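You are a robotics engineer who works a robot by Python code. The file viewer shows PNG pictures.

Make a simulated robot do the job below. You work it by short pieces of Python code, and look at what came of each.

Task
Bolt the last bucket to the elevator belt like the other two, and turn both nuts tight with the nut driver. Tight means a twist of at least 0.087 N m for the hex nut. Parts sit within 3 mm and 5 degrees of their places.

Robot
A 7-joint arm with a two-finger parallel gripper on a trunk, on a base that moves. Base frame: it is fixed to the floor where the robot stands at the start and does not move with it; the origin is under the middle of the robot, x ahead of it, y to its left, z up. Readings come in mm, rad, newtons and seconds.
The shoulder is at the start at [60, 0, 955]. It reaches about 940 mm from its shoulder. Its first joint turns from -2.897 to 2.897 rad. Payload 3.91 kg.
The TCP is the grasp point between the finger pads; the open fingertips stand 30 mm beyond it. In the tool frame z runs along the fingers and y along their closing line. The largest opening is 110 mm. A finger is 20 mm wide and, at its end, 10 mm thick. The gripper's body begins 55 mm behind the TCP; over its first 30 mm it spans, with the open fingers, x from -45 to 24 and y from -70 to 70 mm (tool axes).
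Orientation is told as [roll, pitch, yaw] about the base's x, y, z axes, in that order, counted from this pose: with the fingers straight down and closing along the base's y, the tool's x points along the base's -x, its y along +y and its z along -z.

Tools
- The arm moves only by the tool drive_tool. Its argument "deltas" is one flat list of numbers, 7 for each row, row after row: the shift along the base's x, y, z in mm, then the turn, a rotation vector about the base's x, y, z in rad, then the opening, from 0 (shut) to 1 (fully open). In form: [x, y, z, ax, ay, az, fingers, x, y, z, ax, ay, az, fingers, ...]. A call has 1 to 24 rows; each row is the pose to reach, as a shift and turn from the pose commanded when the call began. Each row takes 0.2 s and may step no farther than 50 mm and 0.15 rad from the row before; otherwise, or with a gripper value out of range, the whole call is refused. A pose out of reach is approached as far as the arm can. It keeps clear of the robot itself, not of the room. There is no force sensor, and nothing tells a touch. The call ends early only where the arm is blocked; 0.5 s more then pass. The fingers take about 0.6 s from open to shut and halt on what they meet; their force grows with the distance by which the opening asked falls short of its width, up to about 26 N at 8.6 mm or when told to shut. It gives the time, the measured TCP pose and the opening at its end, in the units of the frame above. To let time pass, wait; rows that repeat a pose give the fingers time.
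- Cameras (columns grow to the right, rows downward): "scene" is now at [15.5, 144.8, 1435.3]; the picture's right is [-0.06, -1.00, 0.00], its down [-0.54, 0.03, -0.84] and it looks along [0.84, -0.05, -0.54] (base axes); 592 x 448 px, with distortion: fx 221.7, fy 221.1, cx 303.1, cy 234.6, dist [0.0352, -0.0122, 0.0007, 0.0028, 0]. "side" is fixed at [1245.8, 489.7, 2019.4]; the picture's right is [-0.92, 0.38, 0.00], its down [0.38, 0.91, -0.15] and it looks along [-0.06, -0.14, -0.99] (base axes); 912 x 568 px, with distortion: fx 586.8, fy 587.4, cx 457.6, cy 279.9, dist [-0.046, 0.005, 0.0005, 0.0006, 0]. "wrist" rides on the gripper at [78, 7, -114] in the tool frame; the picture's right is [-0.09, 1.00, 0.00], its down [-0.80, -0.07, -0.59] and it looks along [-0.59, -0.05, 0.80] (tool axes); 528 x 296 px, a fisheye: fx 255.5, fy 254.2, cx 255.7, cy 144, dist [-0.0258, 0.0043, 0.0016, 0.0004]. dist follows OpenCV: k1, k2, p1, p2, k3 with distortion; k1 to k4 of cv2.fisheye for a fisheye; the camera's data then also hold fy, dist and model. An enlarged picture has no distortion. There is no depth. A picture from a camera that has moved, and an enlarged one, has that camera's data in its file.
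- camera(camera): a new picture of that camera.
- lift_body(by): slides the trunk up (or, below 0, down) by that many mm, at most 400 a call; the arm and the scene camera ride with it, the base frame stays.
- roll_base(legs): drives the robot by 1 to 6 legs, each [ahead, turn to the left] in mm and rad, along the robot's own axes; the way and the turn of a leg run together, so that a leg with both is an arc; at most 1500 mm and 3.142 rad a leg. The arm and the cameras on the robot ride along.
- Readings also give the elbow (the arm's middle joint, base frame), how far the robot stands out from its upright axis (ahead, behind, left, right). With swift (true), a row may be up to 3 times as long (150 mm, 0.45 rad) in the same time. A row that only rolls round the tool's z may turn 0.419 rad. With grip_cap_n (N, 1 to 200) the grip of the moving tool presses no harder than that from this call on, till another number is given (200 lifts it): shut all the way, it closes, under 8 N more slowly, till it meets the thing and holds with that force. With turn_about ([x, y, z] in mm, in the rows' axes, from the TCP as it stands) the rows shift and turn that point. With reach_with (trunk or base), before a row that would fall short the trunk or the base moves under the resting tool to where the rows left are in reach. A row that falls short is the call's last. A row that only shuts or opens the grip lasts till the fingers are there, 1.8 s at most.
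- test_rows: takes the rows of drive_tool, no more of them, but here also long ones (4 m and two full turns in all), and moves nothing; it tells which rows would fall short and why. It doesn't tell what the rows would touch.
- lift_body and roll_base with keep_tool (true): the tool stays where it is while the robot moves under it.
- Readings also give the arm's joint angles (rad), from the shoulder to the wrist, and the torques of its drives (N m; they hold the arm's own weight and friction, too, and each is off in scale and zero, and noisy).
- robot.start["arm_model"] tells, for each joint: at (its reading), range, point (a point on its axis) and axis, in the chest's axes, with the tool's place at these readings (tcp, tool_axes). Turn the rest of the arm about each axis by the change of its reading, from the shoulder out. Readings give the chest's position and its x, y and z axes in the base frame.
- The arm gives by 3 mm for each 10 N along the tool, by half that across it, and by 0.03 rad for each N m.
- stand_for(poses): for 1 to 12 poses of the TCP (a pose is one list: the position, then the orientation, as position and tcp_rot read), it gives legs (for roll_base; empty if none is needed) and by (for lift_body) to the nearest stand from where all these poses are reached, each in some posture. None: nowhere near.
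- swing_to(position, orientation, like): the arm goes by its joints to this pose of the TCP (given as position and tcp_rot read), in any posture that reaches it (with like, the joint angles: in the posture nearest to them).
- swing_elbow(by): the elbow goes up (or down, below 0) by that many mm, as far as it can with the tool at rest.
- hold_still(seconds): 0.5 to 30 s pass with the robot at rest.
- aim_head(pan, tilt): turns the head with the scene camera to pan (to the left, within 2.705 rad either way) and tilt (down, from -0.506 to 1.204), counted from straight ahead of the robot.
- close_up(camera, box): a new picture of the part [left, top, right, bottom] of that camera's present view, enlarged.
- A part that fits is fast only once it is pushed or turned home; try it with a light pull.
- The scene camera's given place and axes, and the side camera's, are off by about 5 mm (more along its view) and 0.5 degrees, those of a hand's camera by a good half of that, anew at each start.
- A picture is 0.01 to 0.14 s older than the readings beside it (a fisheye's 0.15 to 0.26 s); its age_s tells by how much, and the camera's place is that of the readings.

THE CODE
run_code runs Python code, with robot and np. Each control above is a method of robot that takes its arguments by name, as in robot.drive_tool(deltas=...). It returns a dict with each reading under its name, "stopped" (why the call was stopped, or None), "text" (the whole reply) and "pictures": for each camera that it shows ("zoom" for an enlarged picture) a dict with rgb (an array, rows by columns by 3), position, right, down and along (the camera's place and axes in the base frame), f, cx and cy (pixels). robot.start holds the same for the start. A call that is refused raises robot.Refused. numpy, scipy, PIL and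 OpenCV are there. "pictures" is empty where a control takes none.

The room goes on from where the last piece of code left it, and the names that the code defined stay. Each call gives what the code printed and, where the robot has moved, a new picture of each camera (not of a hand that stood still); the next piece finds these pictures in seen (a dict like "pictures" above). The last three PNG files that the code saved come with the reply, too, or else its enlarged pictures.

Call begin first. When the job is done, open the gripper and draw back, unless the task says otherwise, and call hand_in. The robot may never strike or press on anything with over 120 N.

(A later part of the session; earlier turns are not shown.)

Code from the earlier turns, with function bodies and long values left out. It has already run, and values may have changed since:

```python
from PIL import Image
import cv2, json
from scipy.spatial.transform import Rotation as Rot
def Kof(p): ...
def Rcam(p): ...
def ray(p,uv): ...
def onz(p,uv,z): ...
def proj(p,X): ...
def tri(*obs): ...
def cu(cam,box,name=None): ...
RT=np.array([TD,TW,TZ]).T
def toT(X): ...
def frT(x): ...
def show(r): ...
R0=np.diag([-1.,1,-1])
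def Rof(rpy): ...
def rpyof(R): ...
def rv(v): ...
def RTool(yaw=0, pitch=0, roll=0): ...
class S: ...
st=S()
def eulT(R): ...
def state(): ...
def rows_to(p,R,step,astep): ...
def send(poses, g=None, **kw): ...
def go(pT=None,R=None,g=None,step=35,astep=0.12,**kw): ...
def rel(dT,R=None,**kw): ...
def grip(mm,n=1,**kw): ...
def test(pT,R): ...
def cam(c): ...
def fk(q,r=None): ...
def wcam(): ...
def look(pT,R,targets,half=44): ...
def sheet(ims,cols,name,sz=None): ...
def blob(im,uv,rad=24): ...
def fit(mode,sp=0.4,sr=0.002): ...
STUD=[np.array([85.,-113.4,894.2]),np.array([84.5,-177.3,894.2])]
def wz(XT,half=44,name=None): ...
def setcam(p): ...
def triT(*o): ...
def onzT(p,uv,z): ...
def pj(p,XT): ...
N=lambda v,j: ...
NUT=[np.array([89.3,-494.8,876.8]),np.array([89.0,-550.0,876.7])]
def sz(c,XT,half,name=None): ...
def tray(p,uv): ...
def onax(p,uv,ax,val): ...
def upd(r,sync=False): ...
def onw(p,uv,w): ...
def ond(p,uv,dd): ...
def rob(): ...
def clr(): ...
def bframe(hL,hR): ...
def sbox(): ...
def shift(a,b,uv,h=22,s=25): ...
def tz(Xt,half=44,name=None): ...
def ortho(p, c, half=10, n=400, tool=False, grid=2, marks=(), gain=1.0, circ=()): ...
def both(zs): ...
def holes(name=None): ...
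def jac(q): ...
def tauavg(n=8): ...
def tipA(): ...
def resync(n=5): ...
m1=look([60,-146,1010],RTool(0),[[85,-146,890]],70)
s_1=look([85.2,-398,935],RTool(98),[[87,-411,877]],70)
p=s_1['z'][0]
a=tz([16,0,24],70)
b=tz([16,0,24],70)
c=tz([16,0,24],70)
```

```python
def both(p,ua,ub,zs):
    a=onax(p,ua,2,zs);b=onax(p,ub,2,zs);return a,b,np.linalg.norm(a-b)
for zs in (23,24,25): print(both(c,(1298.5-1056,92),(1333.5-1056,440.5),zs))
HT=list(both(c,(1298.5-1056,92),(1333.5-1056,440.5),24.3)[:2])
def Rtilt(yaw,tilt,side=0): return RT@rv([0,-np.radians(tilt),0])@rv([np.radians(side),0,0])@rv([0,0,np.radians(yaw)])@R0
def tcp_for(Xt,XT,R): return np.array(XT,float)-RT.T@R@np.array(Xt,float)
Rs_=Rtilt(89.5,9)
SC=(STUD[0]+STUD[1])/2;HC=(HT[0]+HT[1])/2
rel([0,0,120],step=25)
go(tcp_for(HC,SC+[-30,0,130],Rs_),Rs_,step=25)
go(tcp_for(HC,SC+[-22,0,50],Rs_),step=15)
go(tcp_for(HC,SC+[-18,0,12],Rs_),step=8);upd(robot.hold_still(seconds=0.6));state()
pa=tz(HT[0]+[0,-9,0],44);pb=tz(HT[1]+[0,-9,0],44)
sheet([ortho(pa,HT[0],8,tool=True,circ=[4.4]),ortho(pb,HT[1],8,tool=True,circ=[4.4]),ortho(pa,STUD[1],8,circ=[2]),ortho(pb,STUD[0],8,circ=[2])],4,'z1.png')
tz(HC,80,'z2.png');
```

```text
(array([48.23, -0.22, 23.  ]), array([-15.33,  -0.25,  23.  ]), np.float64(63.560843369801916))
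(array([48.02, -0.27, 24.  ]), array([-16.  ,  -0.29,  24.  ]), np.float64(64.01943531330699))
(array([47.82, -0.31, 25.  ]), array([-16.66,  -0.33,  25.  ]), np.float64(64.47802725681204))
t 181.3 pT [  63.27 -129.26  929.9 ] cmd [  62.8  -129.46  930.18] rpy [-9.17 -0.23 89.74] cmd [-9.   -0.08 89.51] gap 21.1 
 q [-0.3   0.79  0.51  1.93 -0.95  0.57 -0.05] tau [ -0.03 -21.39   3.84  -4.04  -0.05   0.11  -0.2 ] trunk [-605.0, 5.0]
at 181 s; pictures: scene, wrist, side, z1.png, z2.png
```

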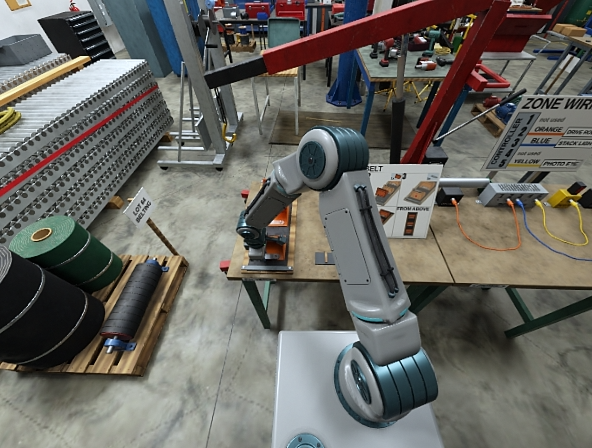

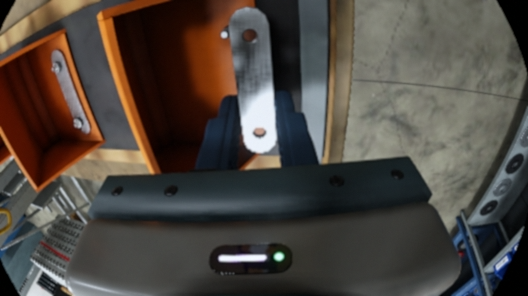

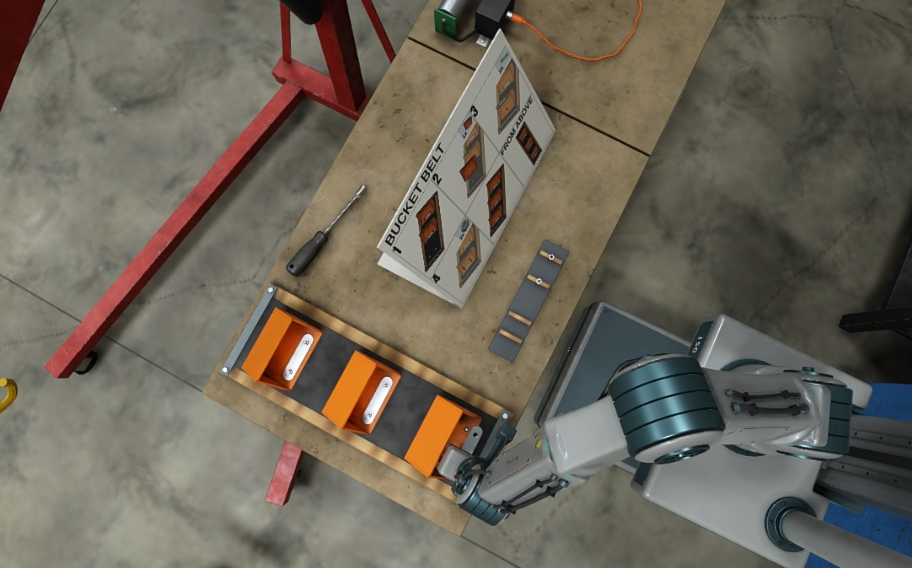

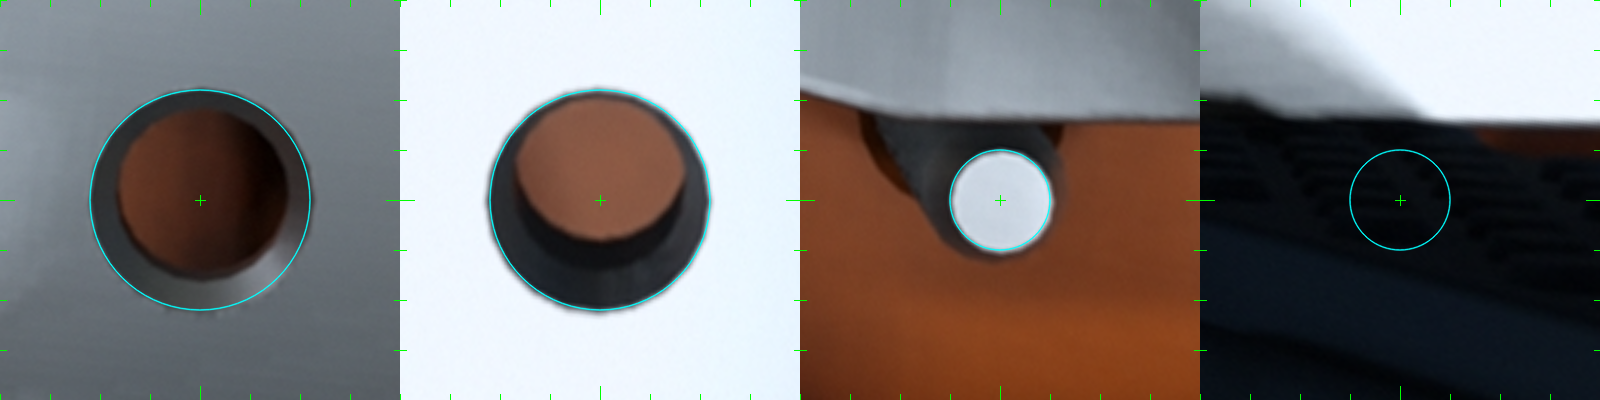

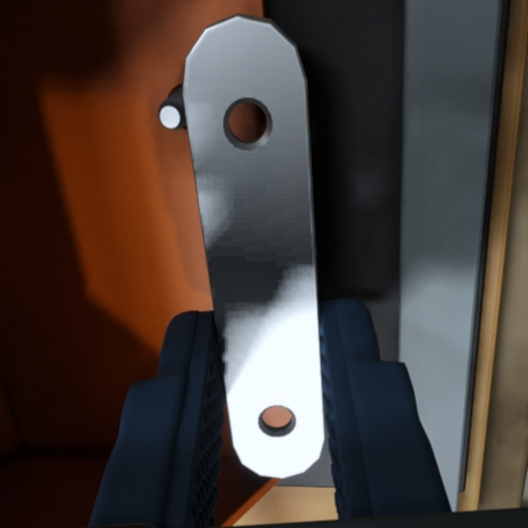

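```python
go(tcp_for(HC,SC+[0,0,11],Rs_),step=5)
go(tcp_for(HC,SC+[0,0,5],Rs_),step=2);upd(robot.hold_still(seconds=0.6));state()
def sholes():
    ps=[tz(h,44) for h in HT]
    return [ortho(p,h,8,tool=True,circ=[4.4]) for p,h in zip(ps,HT)]+[ortho(p,s,8,circ=[2]) for p,s in zip(ps,STUD[::-1])],ps
i1,ps=sholes();sheet(i1,4,'z1.png')
print([toT(ps[0]['tp']+ps[0]['tR']@h)-s for h,s in zip(HT,STUD[::-1])])
```

```text
t 184.0 pT [  79.41 -130.36  923.9 ] cmd [  80.8  -129.46  923.18] rpy [-9.17 -0.23 89.74] cmd [-9.   -0.08 89.51] gap 21.1 
 q [-0.29  0.82  0.51  1.88 -0.95  0.58 -0.09] tau [  0.09 -21.79   3.88  -4.32  -0.01   0.04  -0.17] trunk [-605.0, 5.0]
[array([-0.6 , -0.54,  5.26]), array([-0.66, -0.28,  5.43])]
at 184 s; pictures: scene, wrist, side, z1.png
```

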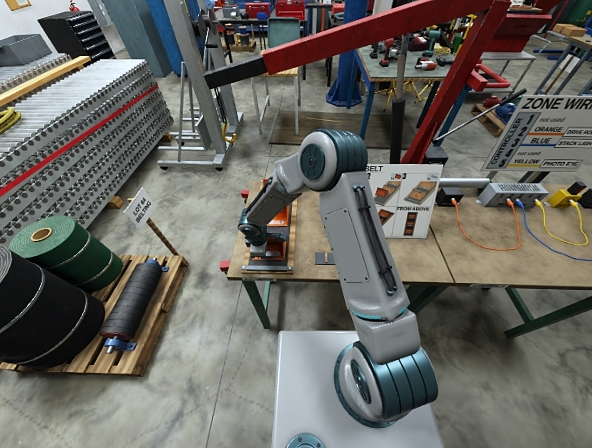

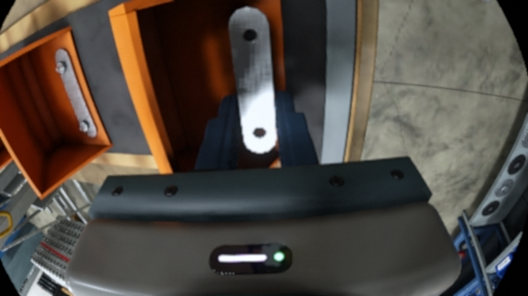

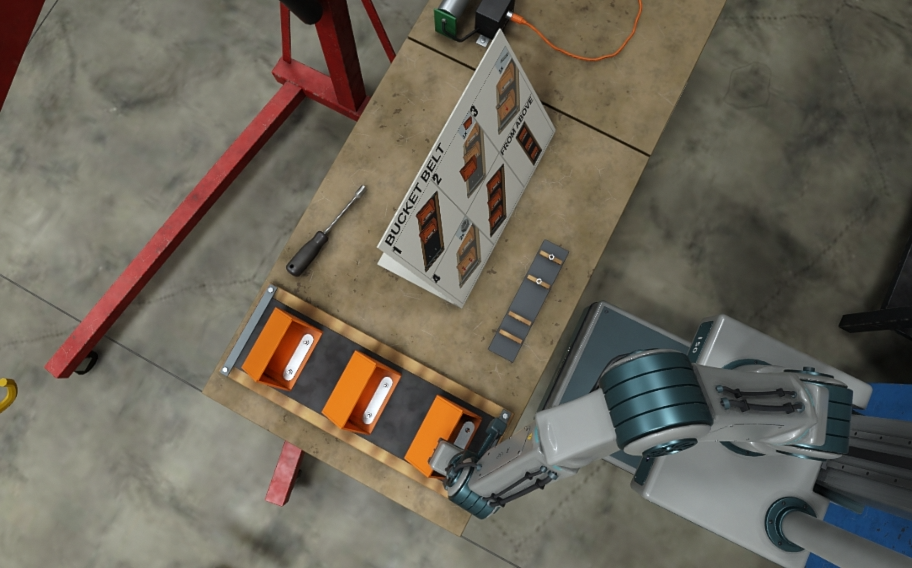

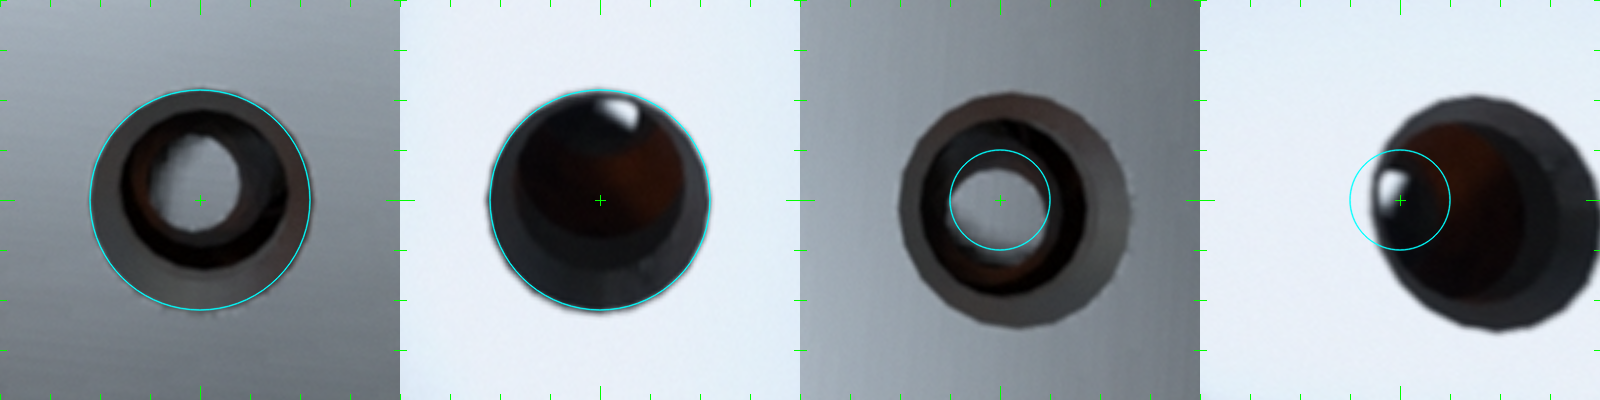

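```python
rel([1.0,0.3,0]);rel([0,0,-3],step=1);upd(robot.hold_still(seconds=0.6));state()
i1,ps=sholes();print([toT(ps[0]['tp']+ps[0]['tR']@h)-s for h,s in zip(HT,STUD[::-1])])
sheet(i1,4,'z1.png')
```

```text
t 186.1 pT [  81.92 -129.85  921.5 ] cmd [  81.8  -129.16  920.18] rpy [-9.17 -0.23 89.74] cmd [-9.   -0.08 89.51] gap 21.1 
 q [-0.29  0.83  0.5   1.88 -0.95  0.58 -0.09] tau [  0.1  -21.63   3.78  -4.09  -0.06   0.05  -0.16] trunk [-605.0, 5.0]
[array([ 1.16, -0.13,  2.56]), array([1.1 , 0.12, 2.73])]
at 186 s; pictures: scene, wrist, side, z1.png
```

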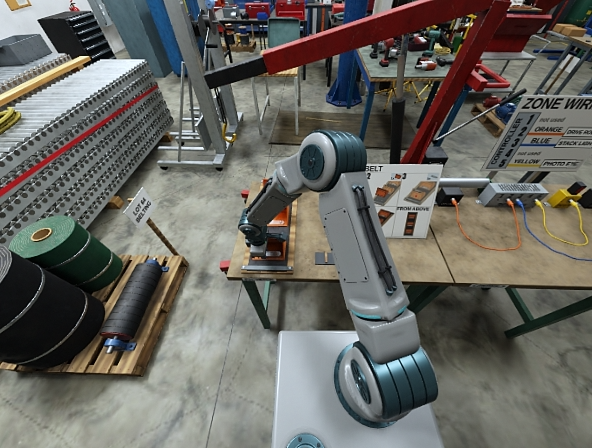

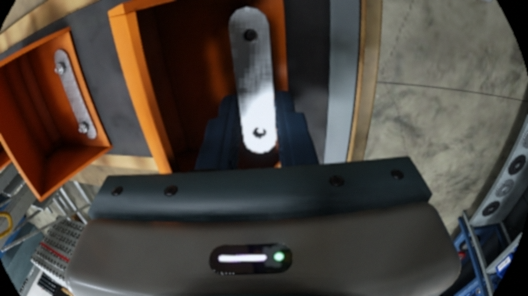

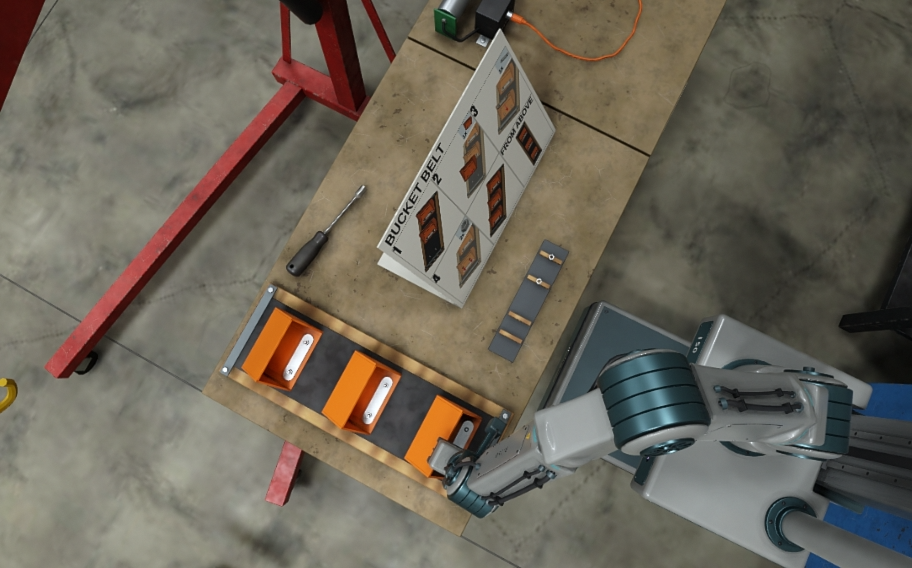

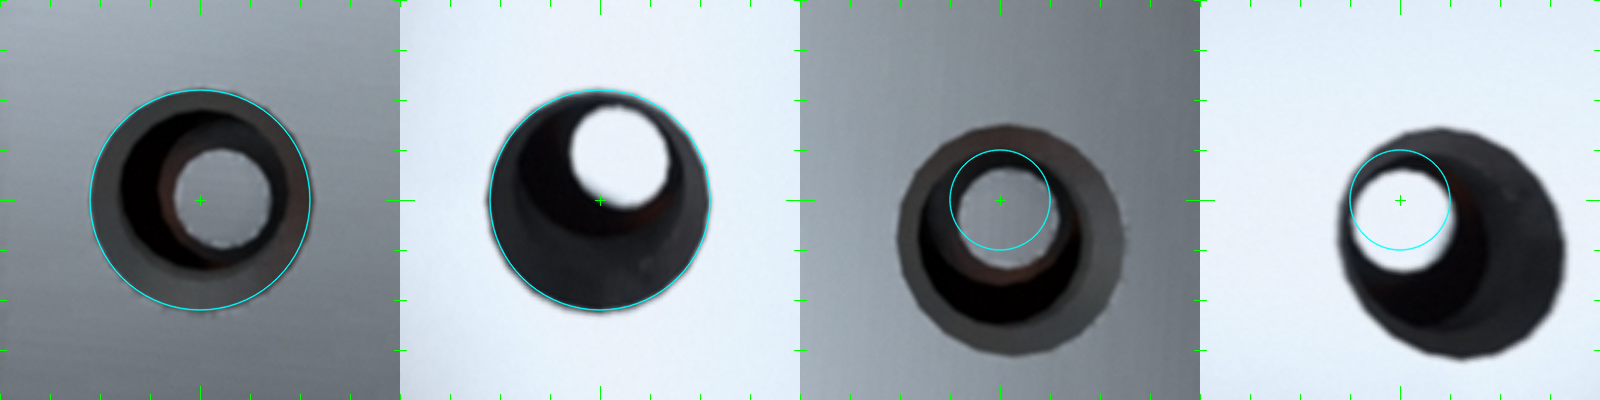

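```python
rel([-0.6,0.2,0]);
for k in range(3):
    rel([0,0,-2],step=1);print(toT(st.cp)[2].round(1),toT(st.p)-toT(st.cp),st.tau)
upd(robot.hold_still(seconds=0.5))
i1,ps=sholes();sheet(i1,4,'z1.png');tz(HC,80,'z2.png');
```

```text
918.2 [-0.55 -1.01  2.12] [ -0.35 -21.1    3.84  -4.66   0.     0.1   -0.16]
916.2 [-1.44 -0.52  0.82] [ -0.18 -21.92   3.63  -4.3   -0.03   0.14  -0.16]
914.2 [ 1.37 -1.05 -0.08] [  0.23 -21.83   3.64  -4.05  -0.04   0.18  -0.18]
at 189 s; pictures: scene, wrist, side, z1.png, z2.png
```

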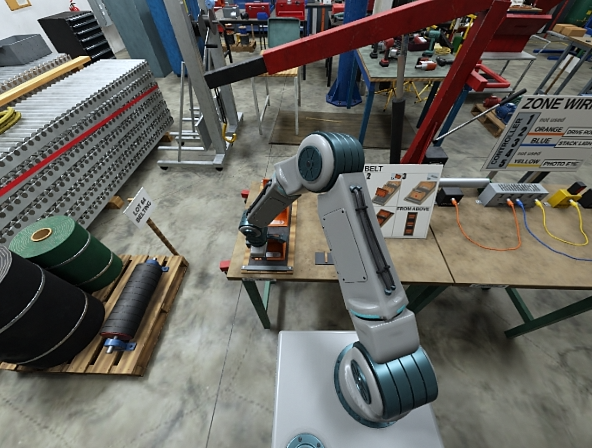

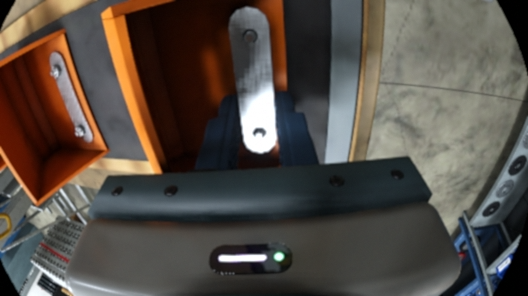

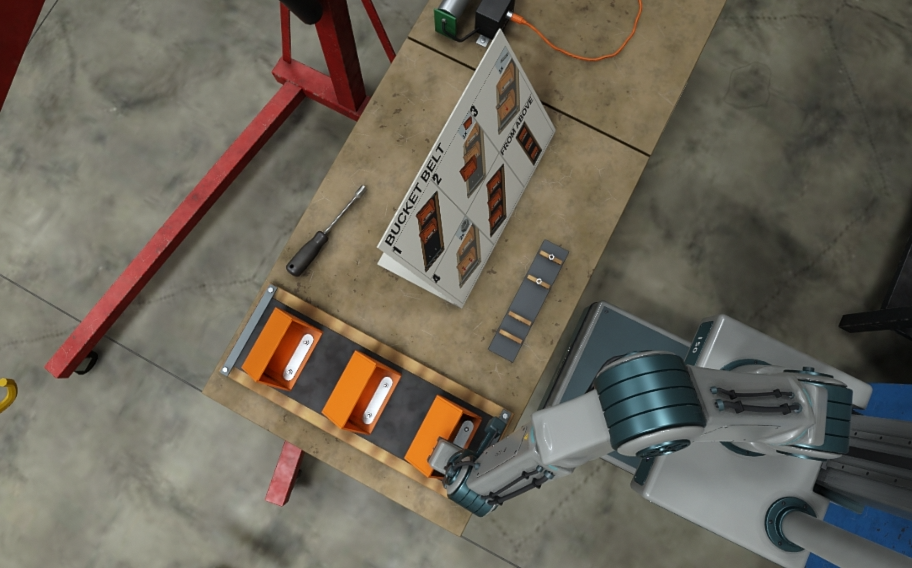

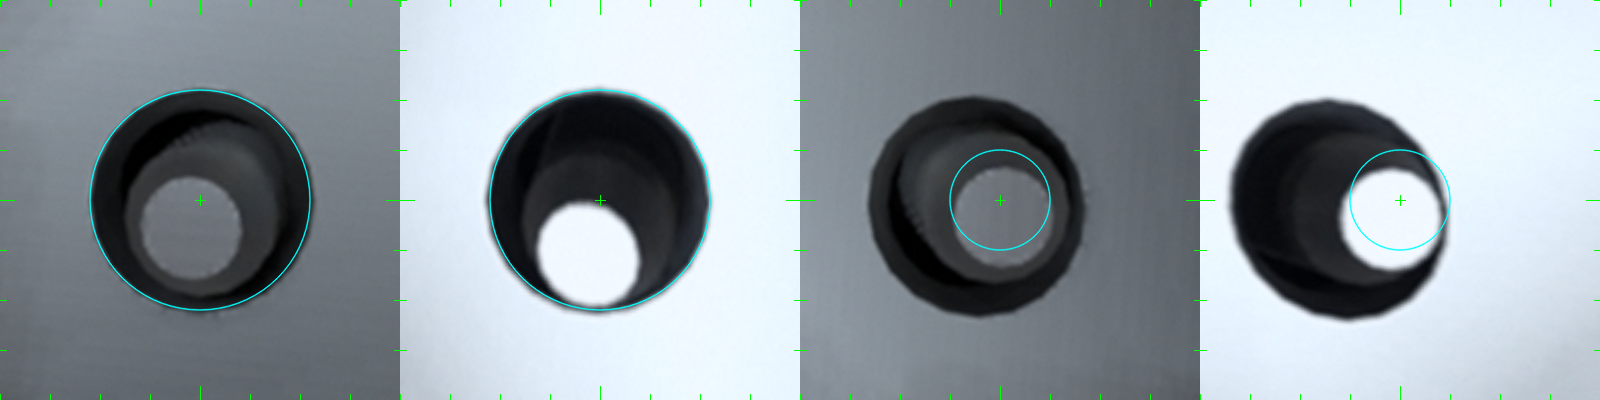

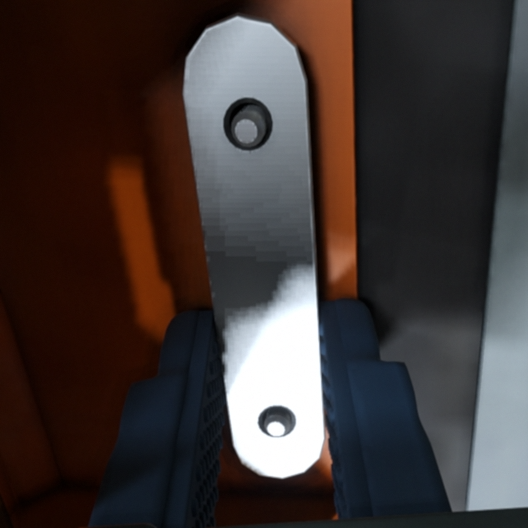

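```python
rel([0,0,-1]);print(st.tau)
grip(26.5,4);upd(robot.hold_still(seconds=0.5));state()
a=tz(HC,80)
rel([-3,0,18],step=5);rel([-16,0,40],step=12);rel([-15,0,60],step=20)
m2=look([60,-146,1010],RTool(0),[[85,-146,890]],70)
sheet([a['rgb'],m2['z'][0]['rgb']],2,'z1.png');state()
```

```text
[ -0.09 -20.22   4.08  -3.92   0.09   0.15  -0.18]
t 190.9 pT [  80.81 -130.1   914.5 ] cmd [  81.2  -128.96  913.18] rpy [-9.17 -0.11 89.74] cmd [-9.   -0.08 89.51] gap 26.1 
 q [-0.3   0.84  0.49  1.87 -0.96  0.57 -0.08] tau [ -0.43 -19.85   3.99  -2.69   0.13  -0.05  -0.12] trunk [-605.0, 5.0]
t 198.4 pT [  58.99 -145.62 1012.  ] cmd [  60. -146. 1010.] rpy [-0.11  0.34  0.02] cmd [ 0.  0. -0.] gap 26.2 
 q [-0.32  0.6   0.4   1.87 -0.33  0.73  0.94] tau [ -0.04 -19.67   2.72  -5.15   0.05   0.04  -0.22] trunk [-605.0, 5.0]
at 198 s; pictures: scene, wrist, side, z1.png
```

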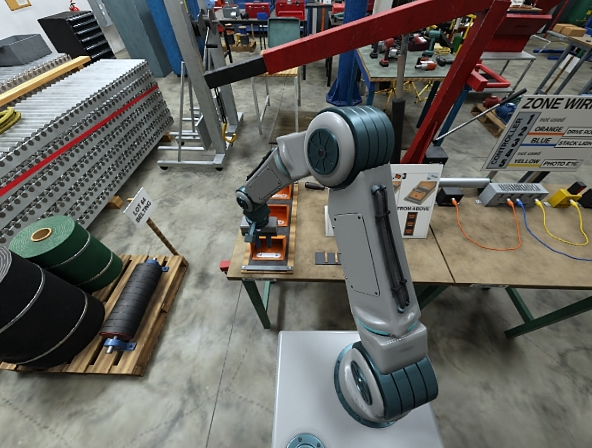

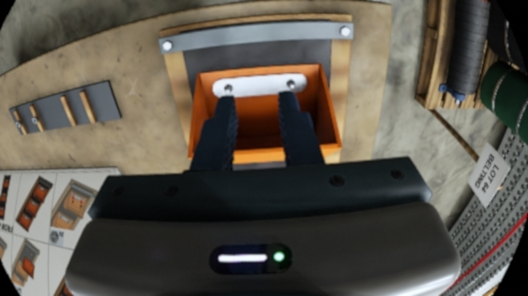

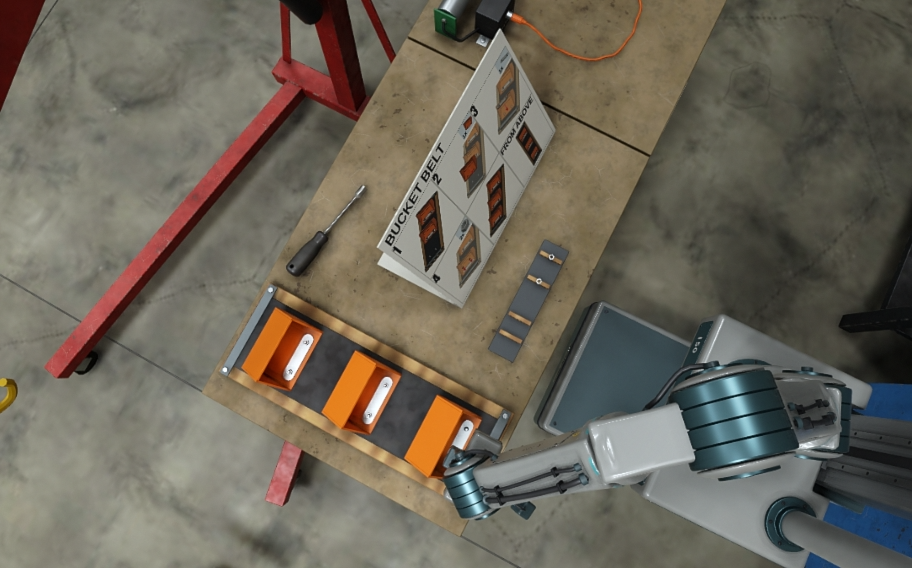

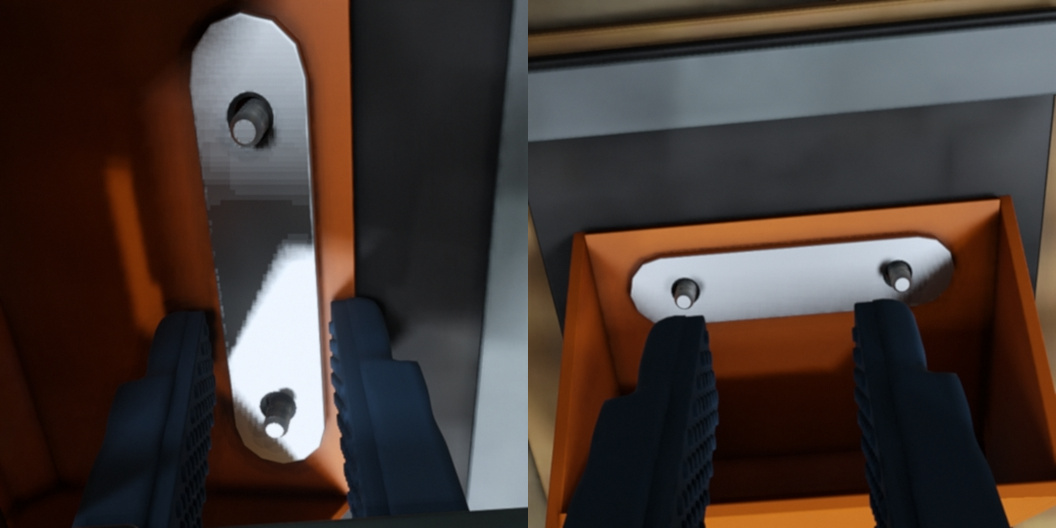

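```python
go([112,-120,1020],RTool(90),g=10/110)
L1=look([112.5,-110,1005],RTool(90),[[95,-170,930]],60)
p=L1['z'][0];print(toT(p['position']))
sheet([ortho(p,[106.5,-165,963],12,n=480,gain=1.4),ortho(p,STUD[1],12,n=480,circ=[2]),ortho(p,STUD[1]+[0,0,-11],12,n=480,circ=[4.4])],3,'z1.png')
Image.fromarray(p['rgb']).save('z2.png')
f=tz([10,0,-20],50,'z3.png')
```

```text
[ 106.93 -185.89 1120.61]
at 203 s; pictures: scene, wrist, side, z1.png, z2.png, z3.png
```

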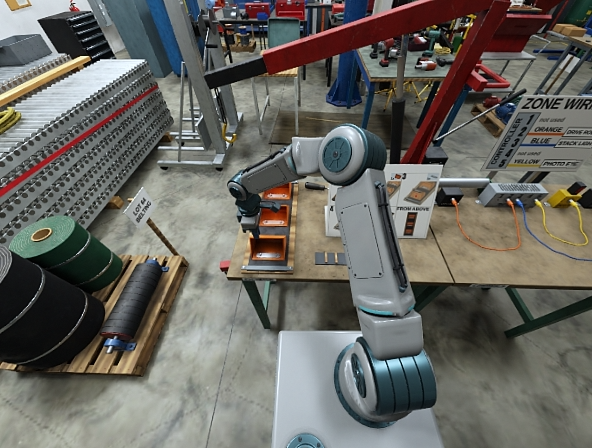

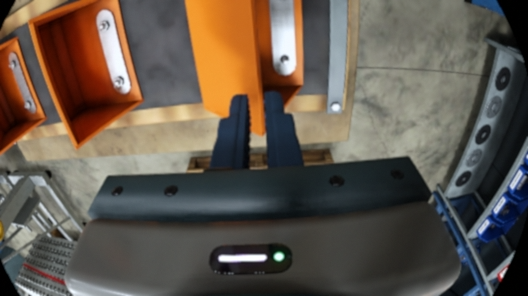

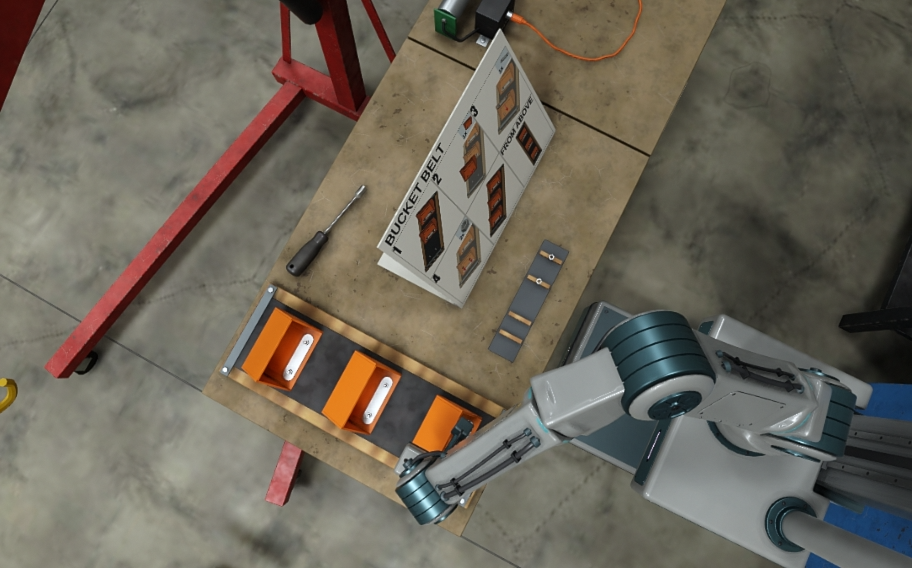

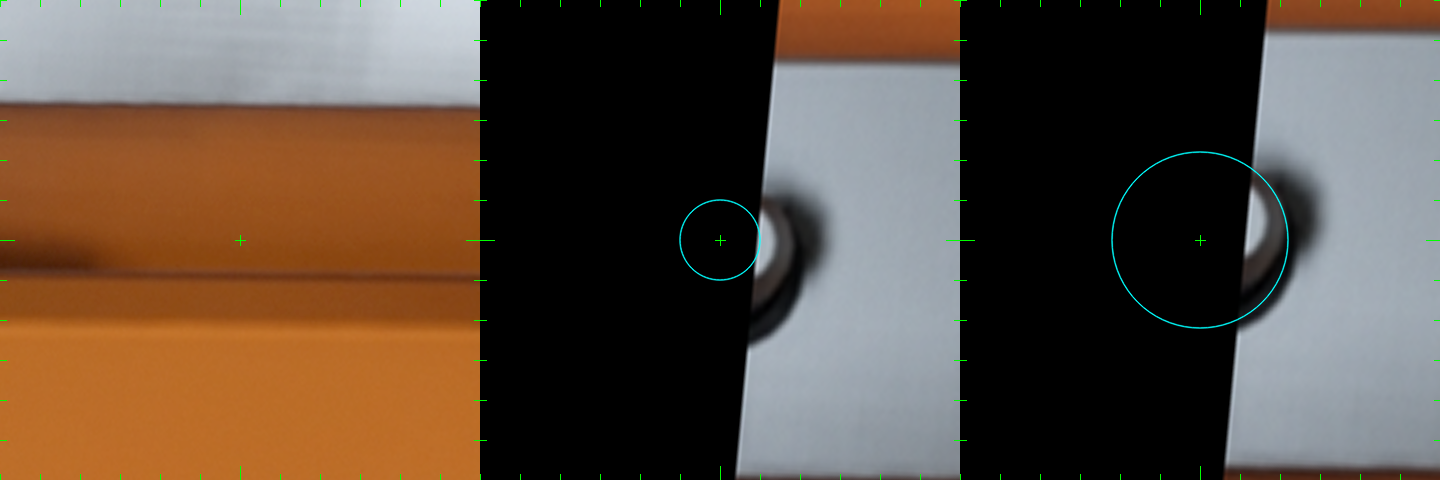

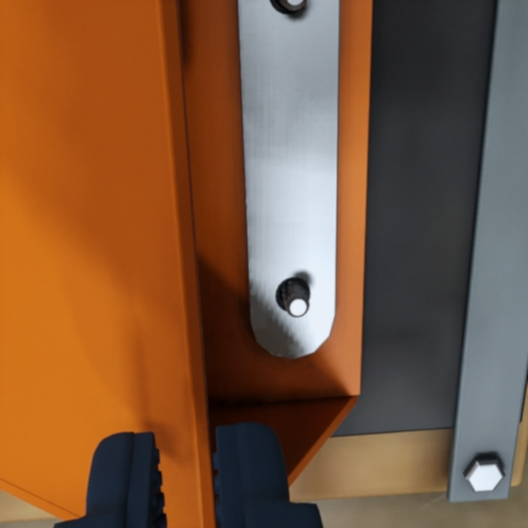

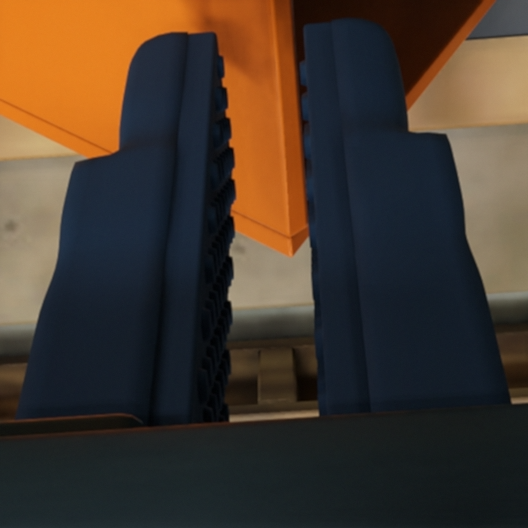

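```python
for uv in [(217,32),(304,26),(75,163),(448,134),(58,255),(467,240),(18,416),(510,402),(195,416),(330,412)]: print(uv,onax(f,uv,0,10))
go([90,-250,1040],RTool(90),g=20/110)
go([89,-495,1000],RTool(90))
a1=look([89.3,-494.8,915],RTool(90),[NUT[0]]);state()
p=a1['z'][0]
sheet([ortho(p,NUT[0],12,n=528,circ=[5,5.77]),p['rgb']],2,'z1.png')
```

```text
(217, 32) [10.   -5.37 30.02]
(304, 26) [10.    5.15 29.57]
(75, 163) [ 10.   -19.44   1.13]
(448, 134) [10.   18.93  0.78]
(58, 255) [ 10.   -19.13 -15.75]
(467, 240) [ 10.    18.32 -18.51]
(18, 416) [ 10.   -19.55 -38.18]
(510, 402) [ 10.    18.66 -40.66]
(195, 416) [ 10.    -5.42 -39.69]
(330, 412) [ 10.     5.01 -40.34]
t 207.9 pT [  87.5  -496.62  915.2 ] cmd [  89.3 -494.8  915. ] rpy [ 0.    0.17 90.14] cmd [ 0.  0. 90.] gap 20.0 
 q [ 0.62  0.76  0.58  2.13 -0.88  0.51 -0.92] tau [  0.29 -18.88   3.97  -2.95   0.07   0.06  -0.16] trunk [-605.0, 5.0]
at 208 s; pictures: scene, wrist, side, z1.png
```

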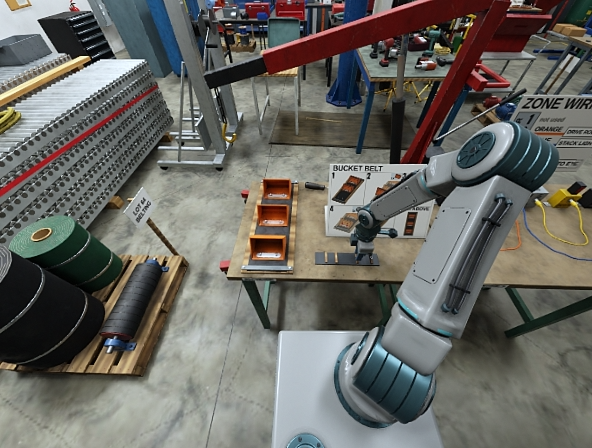

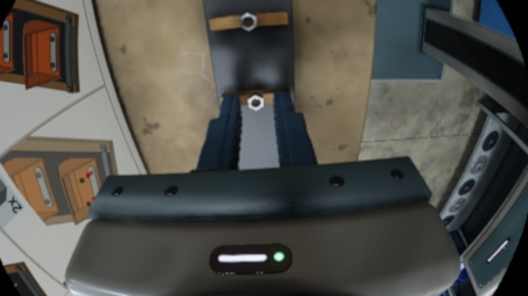

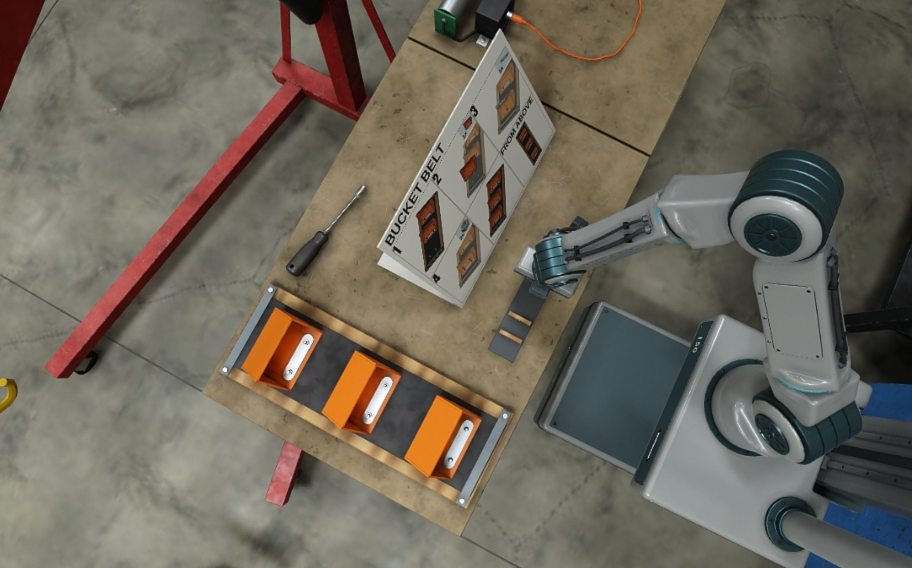

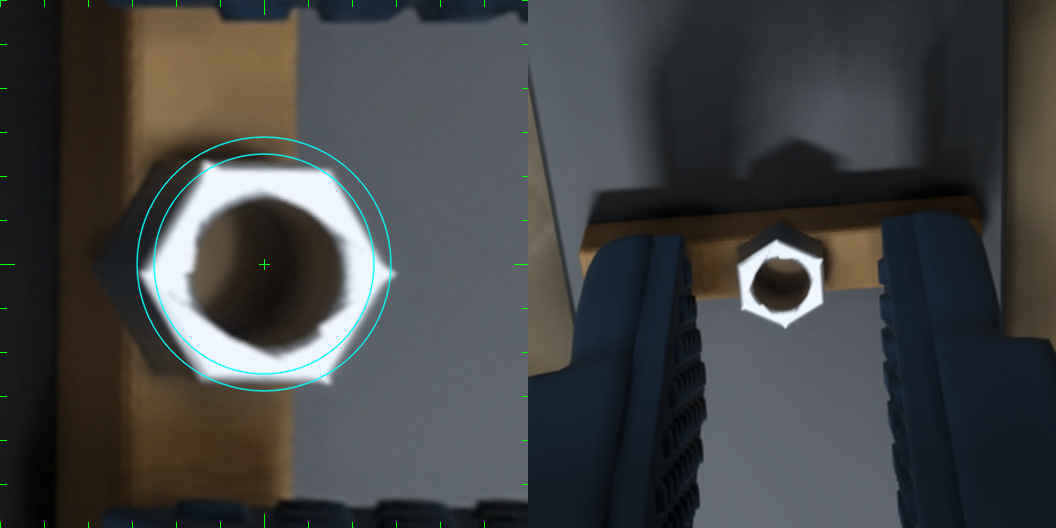

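```python
def nutfit(p,c,tool=True,half=9,n=360):
    # centre and turn of the nut's bright top face in the plane z=c[2]
    im=ortho(p,c,half,n,tool=tool,grid=0).astype(float).mean(2);k=n/2/half
    s=(np.arange(n)+.5-n/2)/k;X,Y=np.meshgrid(s,s);best=None
    def tmpl(a,sz=8):
        m=int(sz*k);s=(np.arange(2*m)+.5-m)/k;X,Y=np.meshgrid(s,s)
        h=np.max([X*np.cos(a+i*np.pi/3)+Y*np.sin(a+i*np.pi/3) for i in range(6)],0)
        return cv2.GaussianBlur(((h<4.85)&(np.hypot(X,Y)>3.4)).astype(np.float32),(0,0),3)
    for a in np.radians(np.arange(-30,30,1.5)):
        t=tmpl(a,6.3);m=cv2.matchTemplate(im.astype(np.float32),t,cv2.TM_CCOEFF_NORMED);_,mx,_,l=cv2.minMaxLoc(m)
        if best is None or mx>best[0]: best=(mx,a,(np.array(l)+t.shape[0]/2-n/2)/k)
    mx,a,(dw,dd)=best
    X=np.array(c,float)+([-dd,dw,0] if tool else [dd,dw,0])
    return X,round(np.degrees(a),1),round(mx,2)
go([90.6,-493.8,907],g=16/110,step=3)
for k in range(9):
    upd(robot.hold_still(seconds=0.5));p=tz([0,0,28]);zt=toT(st.cp)[2]-876.8
    print(toT(st.cp)[2].round(1),toT(st.p)-toT(st.cp),st.tau[[1,3,5]],nutfit(p,[0,0,27]))
    if k<8 and toT(st.cp)[2]>900.6: rel([0,0,-1])
    else: break
Image.fromarray(p['rgb']).save('z1.png')
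```

```text
907.0 [-0.45  0.05  0.6 ] [-19.    -2.66   0.08] (array([ 2.7,  0.6, 27. ]), np.float64(0.0), 0.78)
906.0 [-0.17  0.07  0.5 ] [-19.13  -2.73   0.07] (array([ 2.7 ,  0.65, 27.  ]), np.float64(0.0), 0.94)
905.0 [-0.74 -0.62  0.3 ] [-19.16  -2.67   0.1 ] (array([ 1.15,  0.65, 27.  ]), np.float64(0.0), 0.93)
904.0 [-0.74 -0.62  1.3 ] [-18.74  -2.78   0.06] (array([ 1.2 ,  0.65, 27.  ]), np.float64(0.0), 0.93)
903.0 [-0.97 -1.21  1.6 ] [-18.99  -2.84   0.04] (array([ 0.35,  0.6 , 27.  ]), np.float64(0.0), 0.93)
902.0 [-0.97 -1.21  2.6 ] [-17.97  -2.68   0.04] (array([ 0.35,  0.6 , 27.  ]), np.float64(0.0), 0.93)
901.0 [-0.97 -1.21  3.6 ] [-16.54  -2.35   0.09] (array([ 0.35,  0.6 , 27.  ]), np.float64(0.0), 0.93)
900.0 [-0.97 -1.21  4.6 ] [-16.02  -1.59  -0.24] (array([ 0.3,  0.6, 27. ]), np.float64(0.0), 0.93)
at 216 s; pictures: scene, wrist, side, z1.png
```

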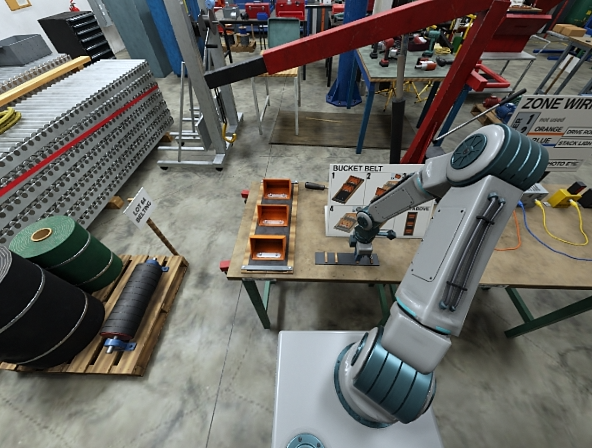

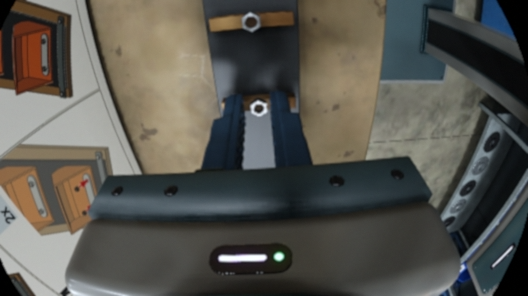

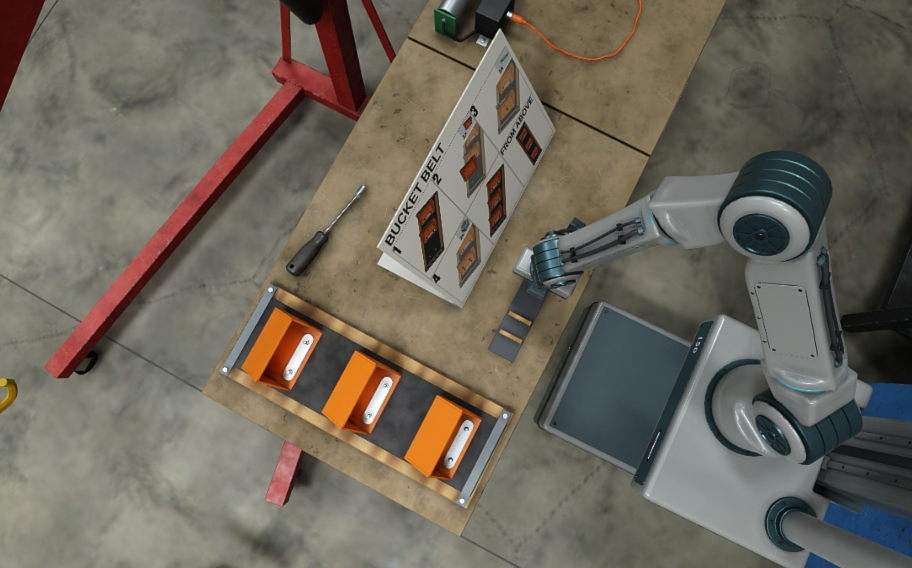

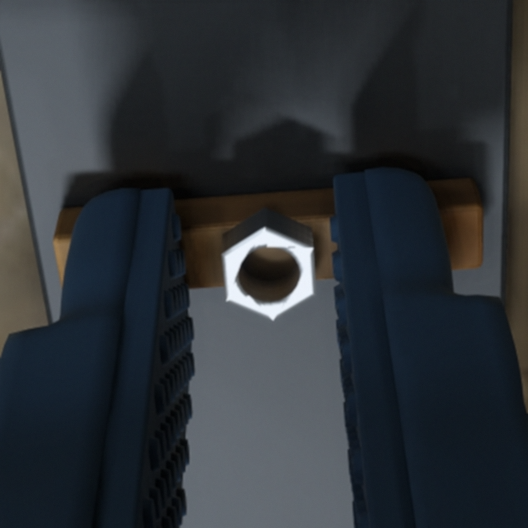

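```python
p0=toT(st.cp)
go([p0[0],p0[1],906]);go([p0[0]-0.5,p0[1]-1.2,906]);go([p0[0]-0.5,p0[1]-1.2,902.8],step=1.7)
upd(robot.hold_still(seconds=0.5));p=tz([0,0,28]);print(toT(st.cp),toT(st.p)-toT(st.cp),st.tau[[1,3,5]],nutfit(p,[0,0,25]))
grip(0,2,grip_cap_n=20);upd(robot.hold_still(seconds=0.5));p2=tz([0,0,28]);print(st.gap,nutfit(p2,[0,0,25]))
rel([0,0,12],step=3);upd(robot.hold_still(seconds=0.5));p3=tz([0,0,28]);print(st.gap,nutfit(p3,[0,0,25]))
sheet([p['rgb'],p2['rgb'],p3['rgb']],3,'z1.png')
```

```text
[  90.1 -495.   902.8] [-0.95 -2.61  1.1 ] [-18.1   -2.4   -0.06] (array([-0.25, -0.25, 25.  ]), np.float64(0.0), 0.92)
9.5 (array([-0.2 , -0.35, 25.  ]), np.float64(0.0), 0.79)
9.5 (array([-0.25, -0.35, 25.  ]), np.float64(0.0), 0.74)
at 222 s; pictures: scene, wrist, side, z1.png
```

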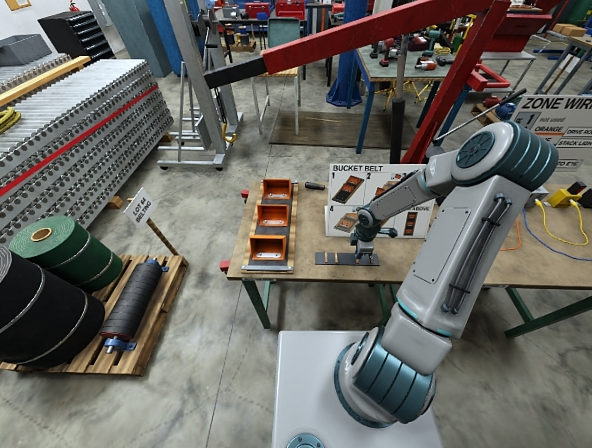

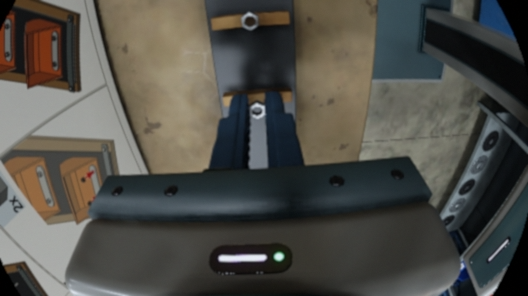

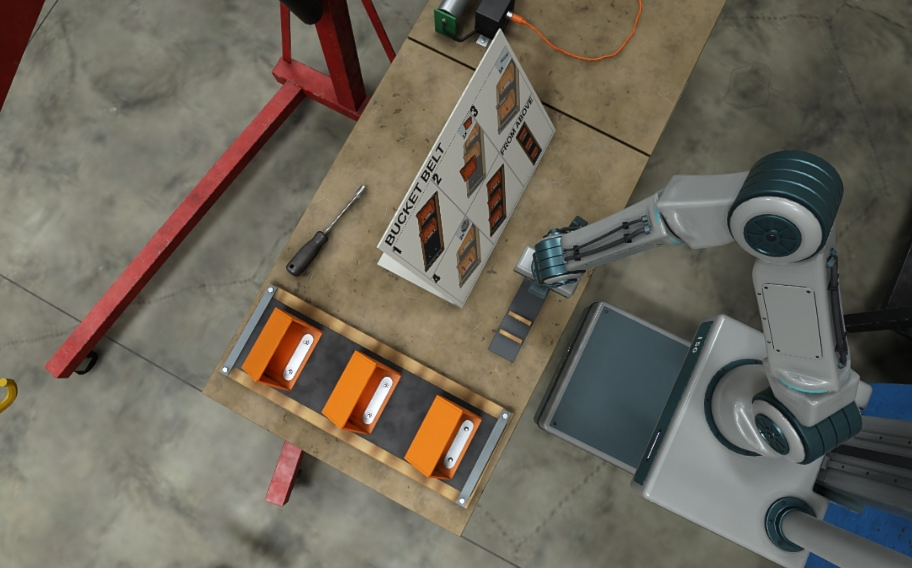

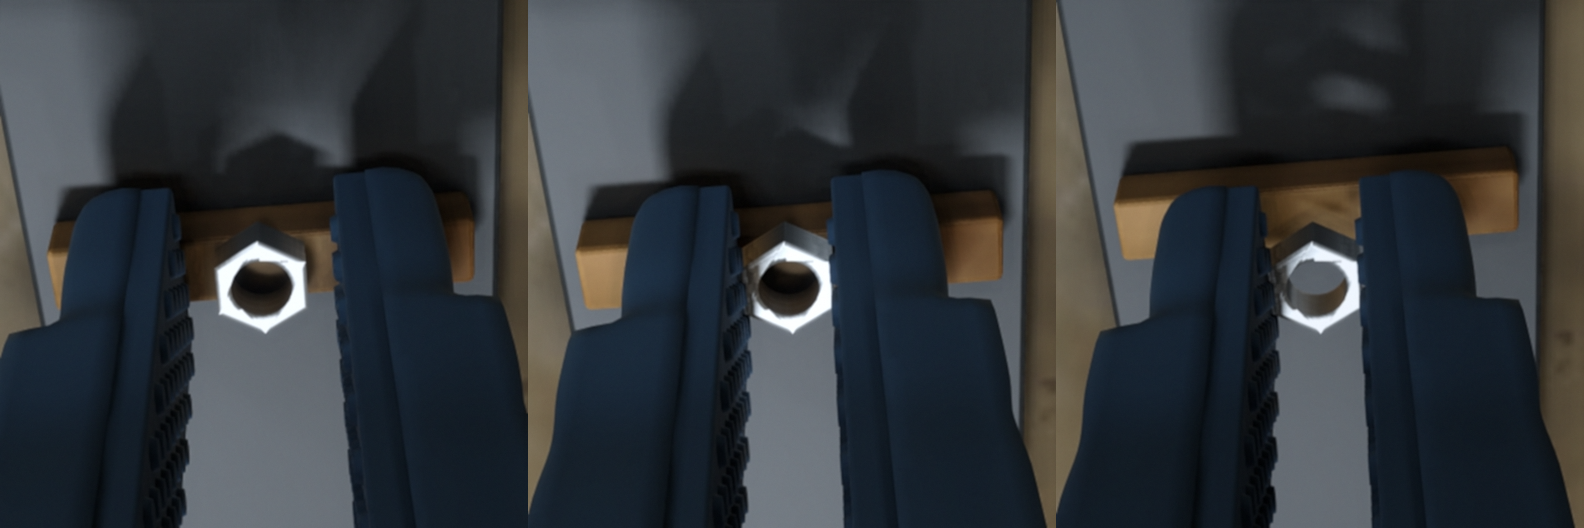

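```python
NT=np.array([-0.25,-0.35,30.])
rel([0,0,130],step=25)
go([70,-170,1045],RTool(90),step=30)
S_=STUD[1]
go(tcp_for(NT,S_+[-4,11,40],RTool(90)),step=20)
go(tcp_for(NT,S_+[0,11,4],RTool(90)),step=6);upd(robot.hold_still(seconds=0.6));state()
p=tz([5,0,30]);print(nutfit(p,[0,0,25]))
sheet([ortho(p,S_,8,n=528,circ=[2]),p['rgb']],2,'z1.png')
```

```text
t 230.8 pT [  85.44 -165.75  928.9 ] cmd [  84.15 -166.55  928.2 ] rpy [ 0.    0.06 90.14] cmd [ 0.  0. 90.] gap 9.5 
 q [-0.08  0.87  0.66  1.85 -0.8   0.71 -0.34] tau [ -0.28 -21.15   5.12  -3.76   0.08   0.09  -0.19] trunk [-605.0, 5.0]
(array([-2.35, -0.35, 25.  ]), np.float64(-7.5), 0.35)
at 231 s; pictures: scene, wrist, side, z1.png
```

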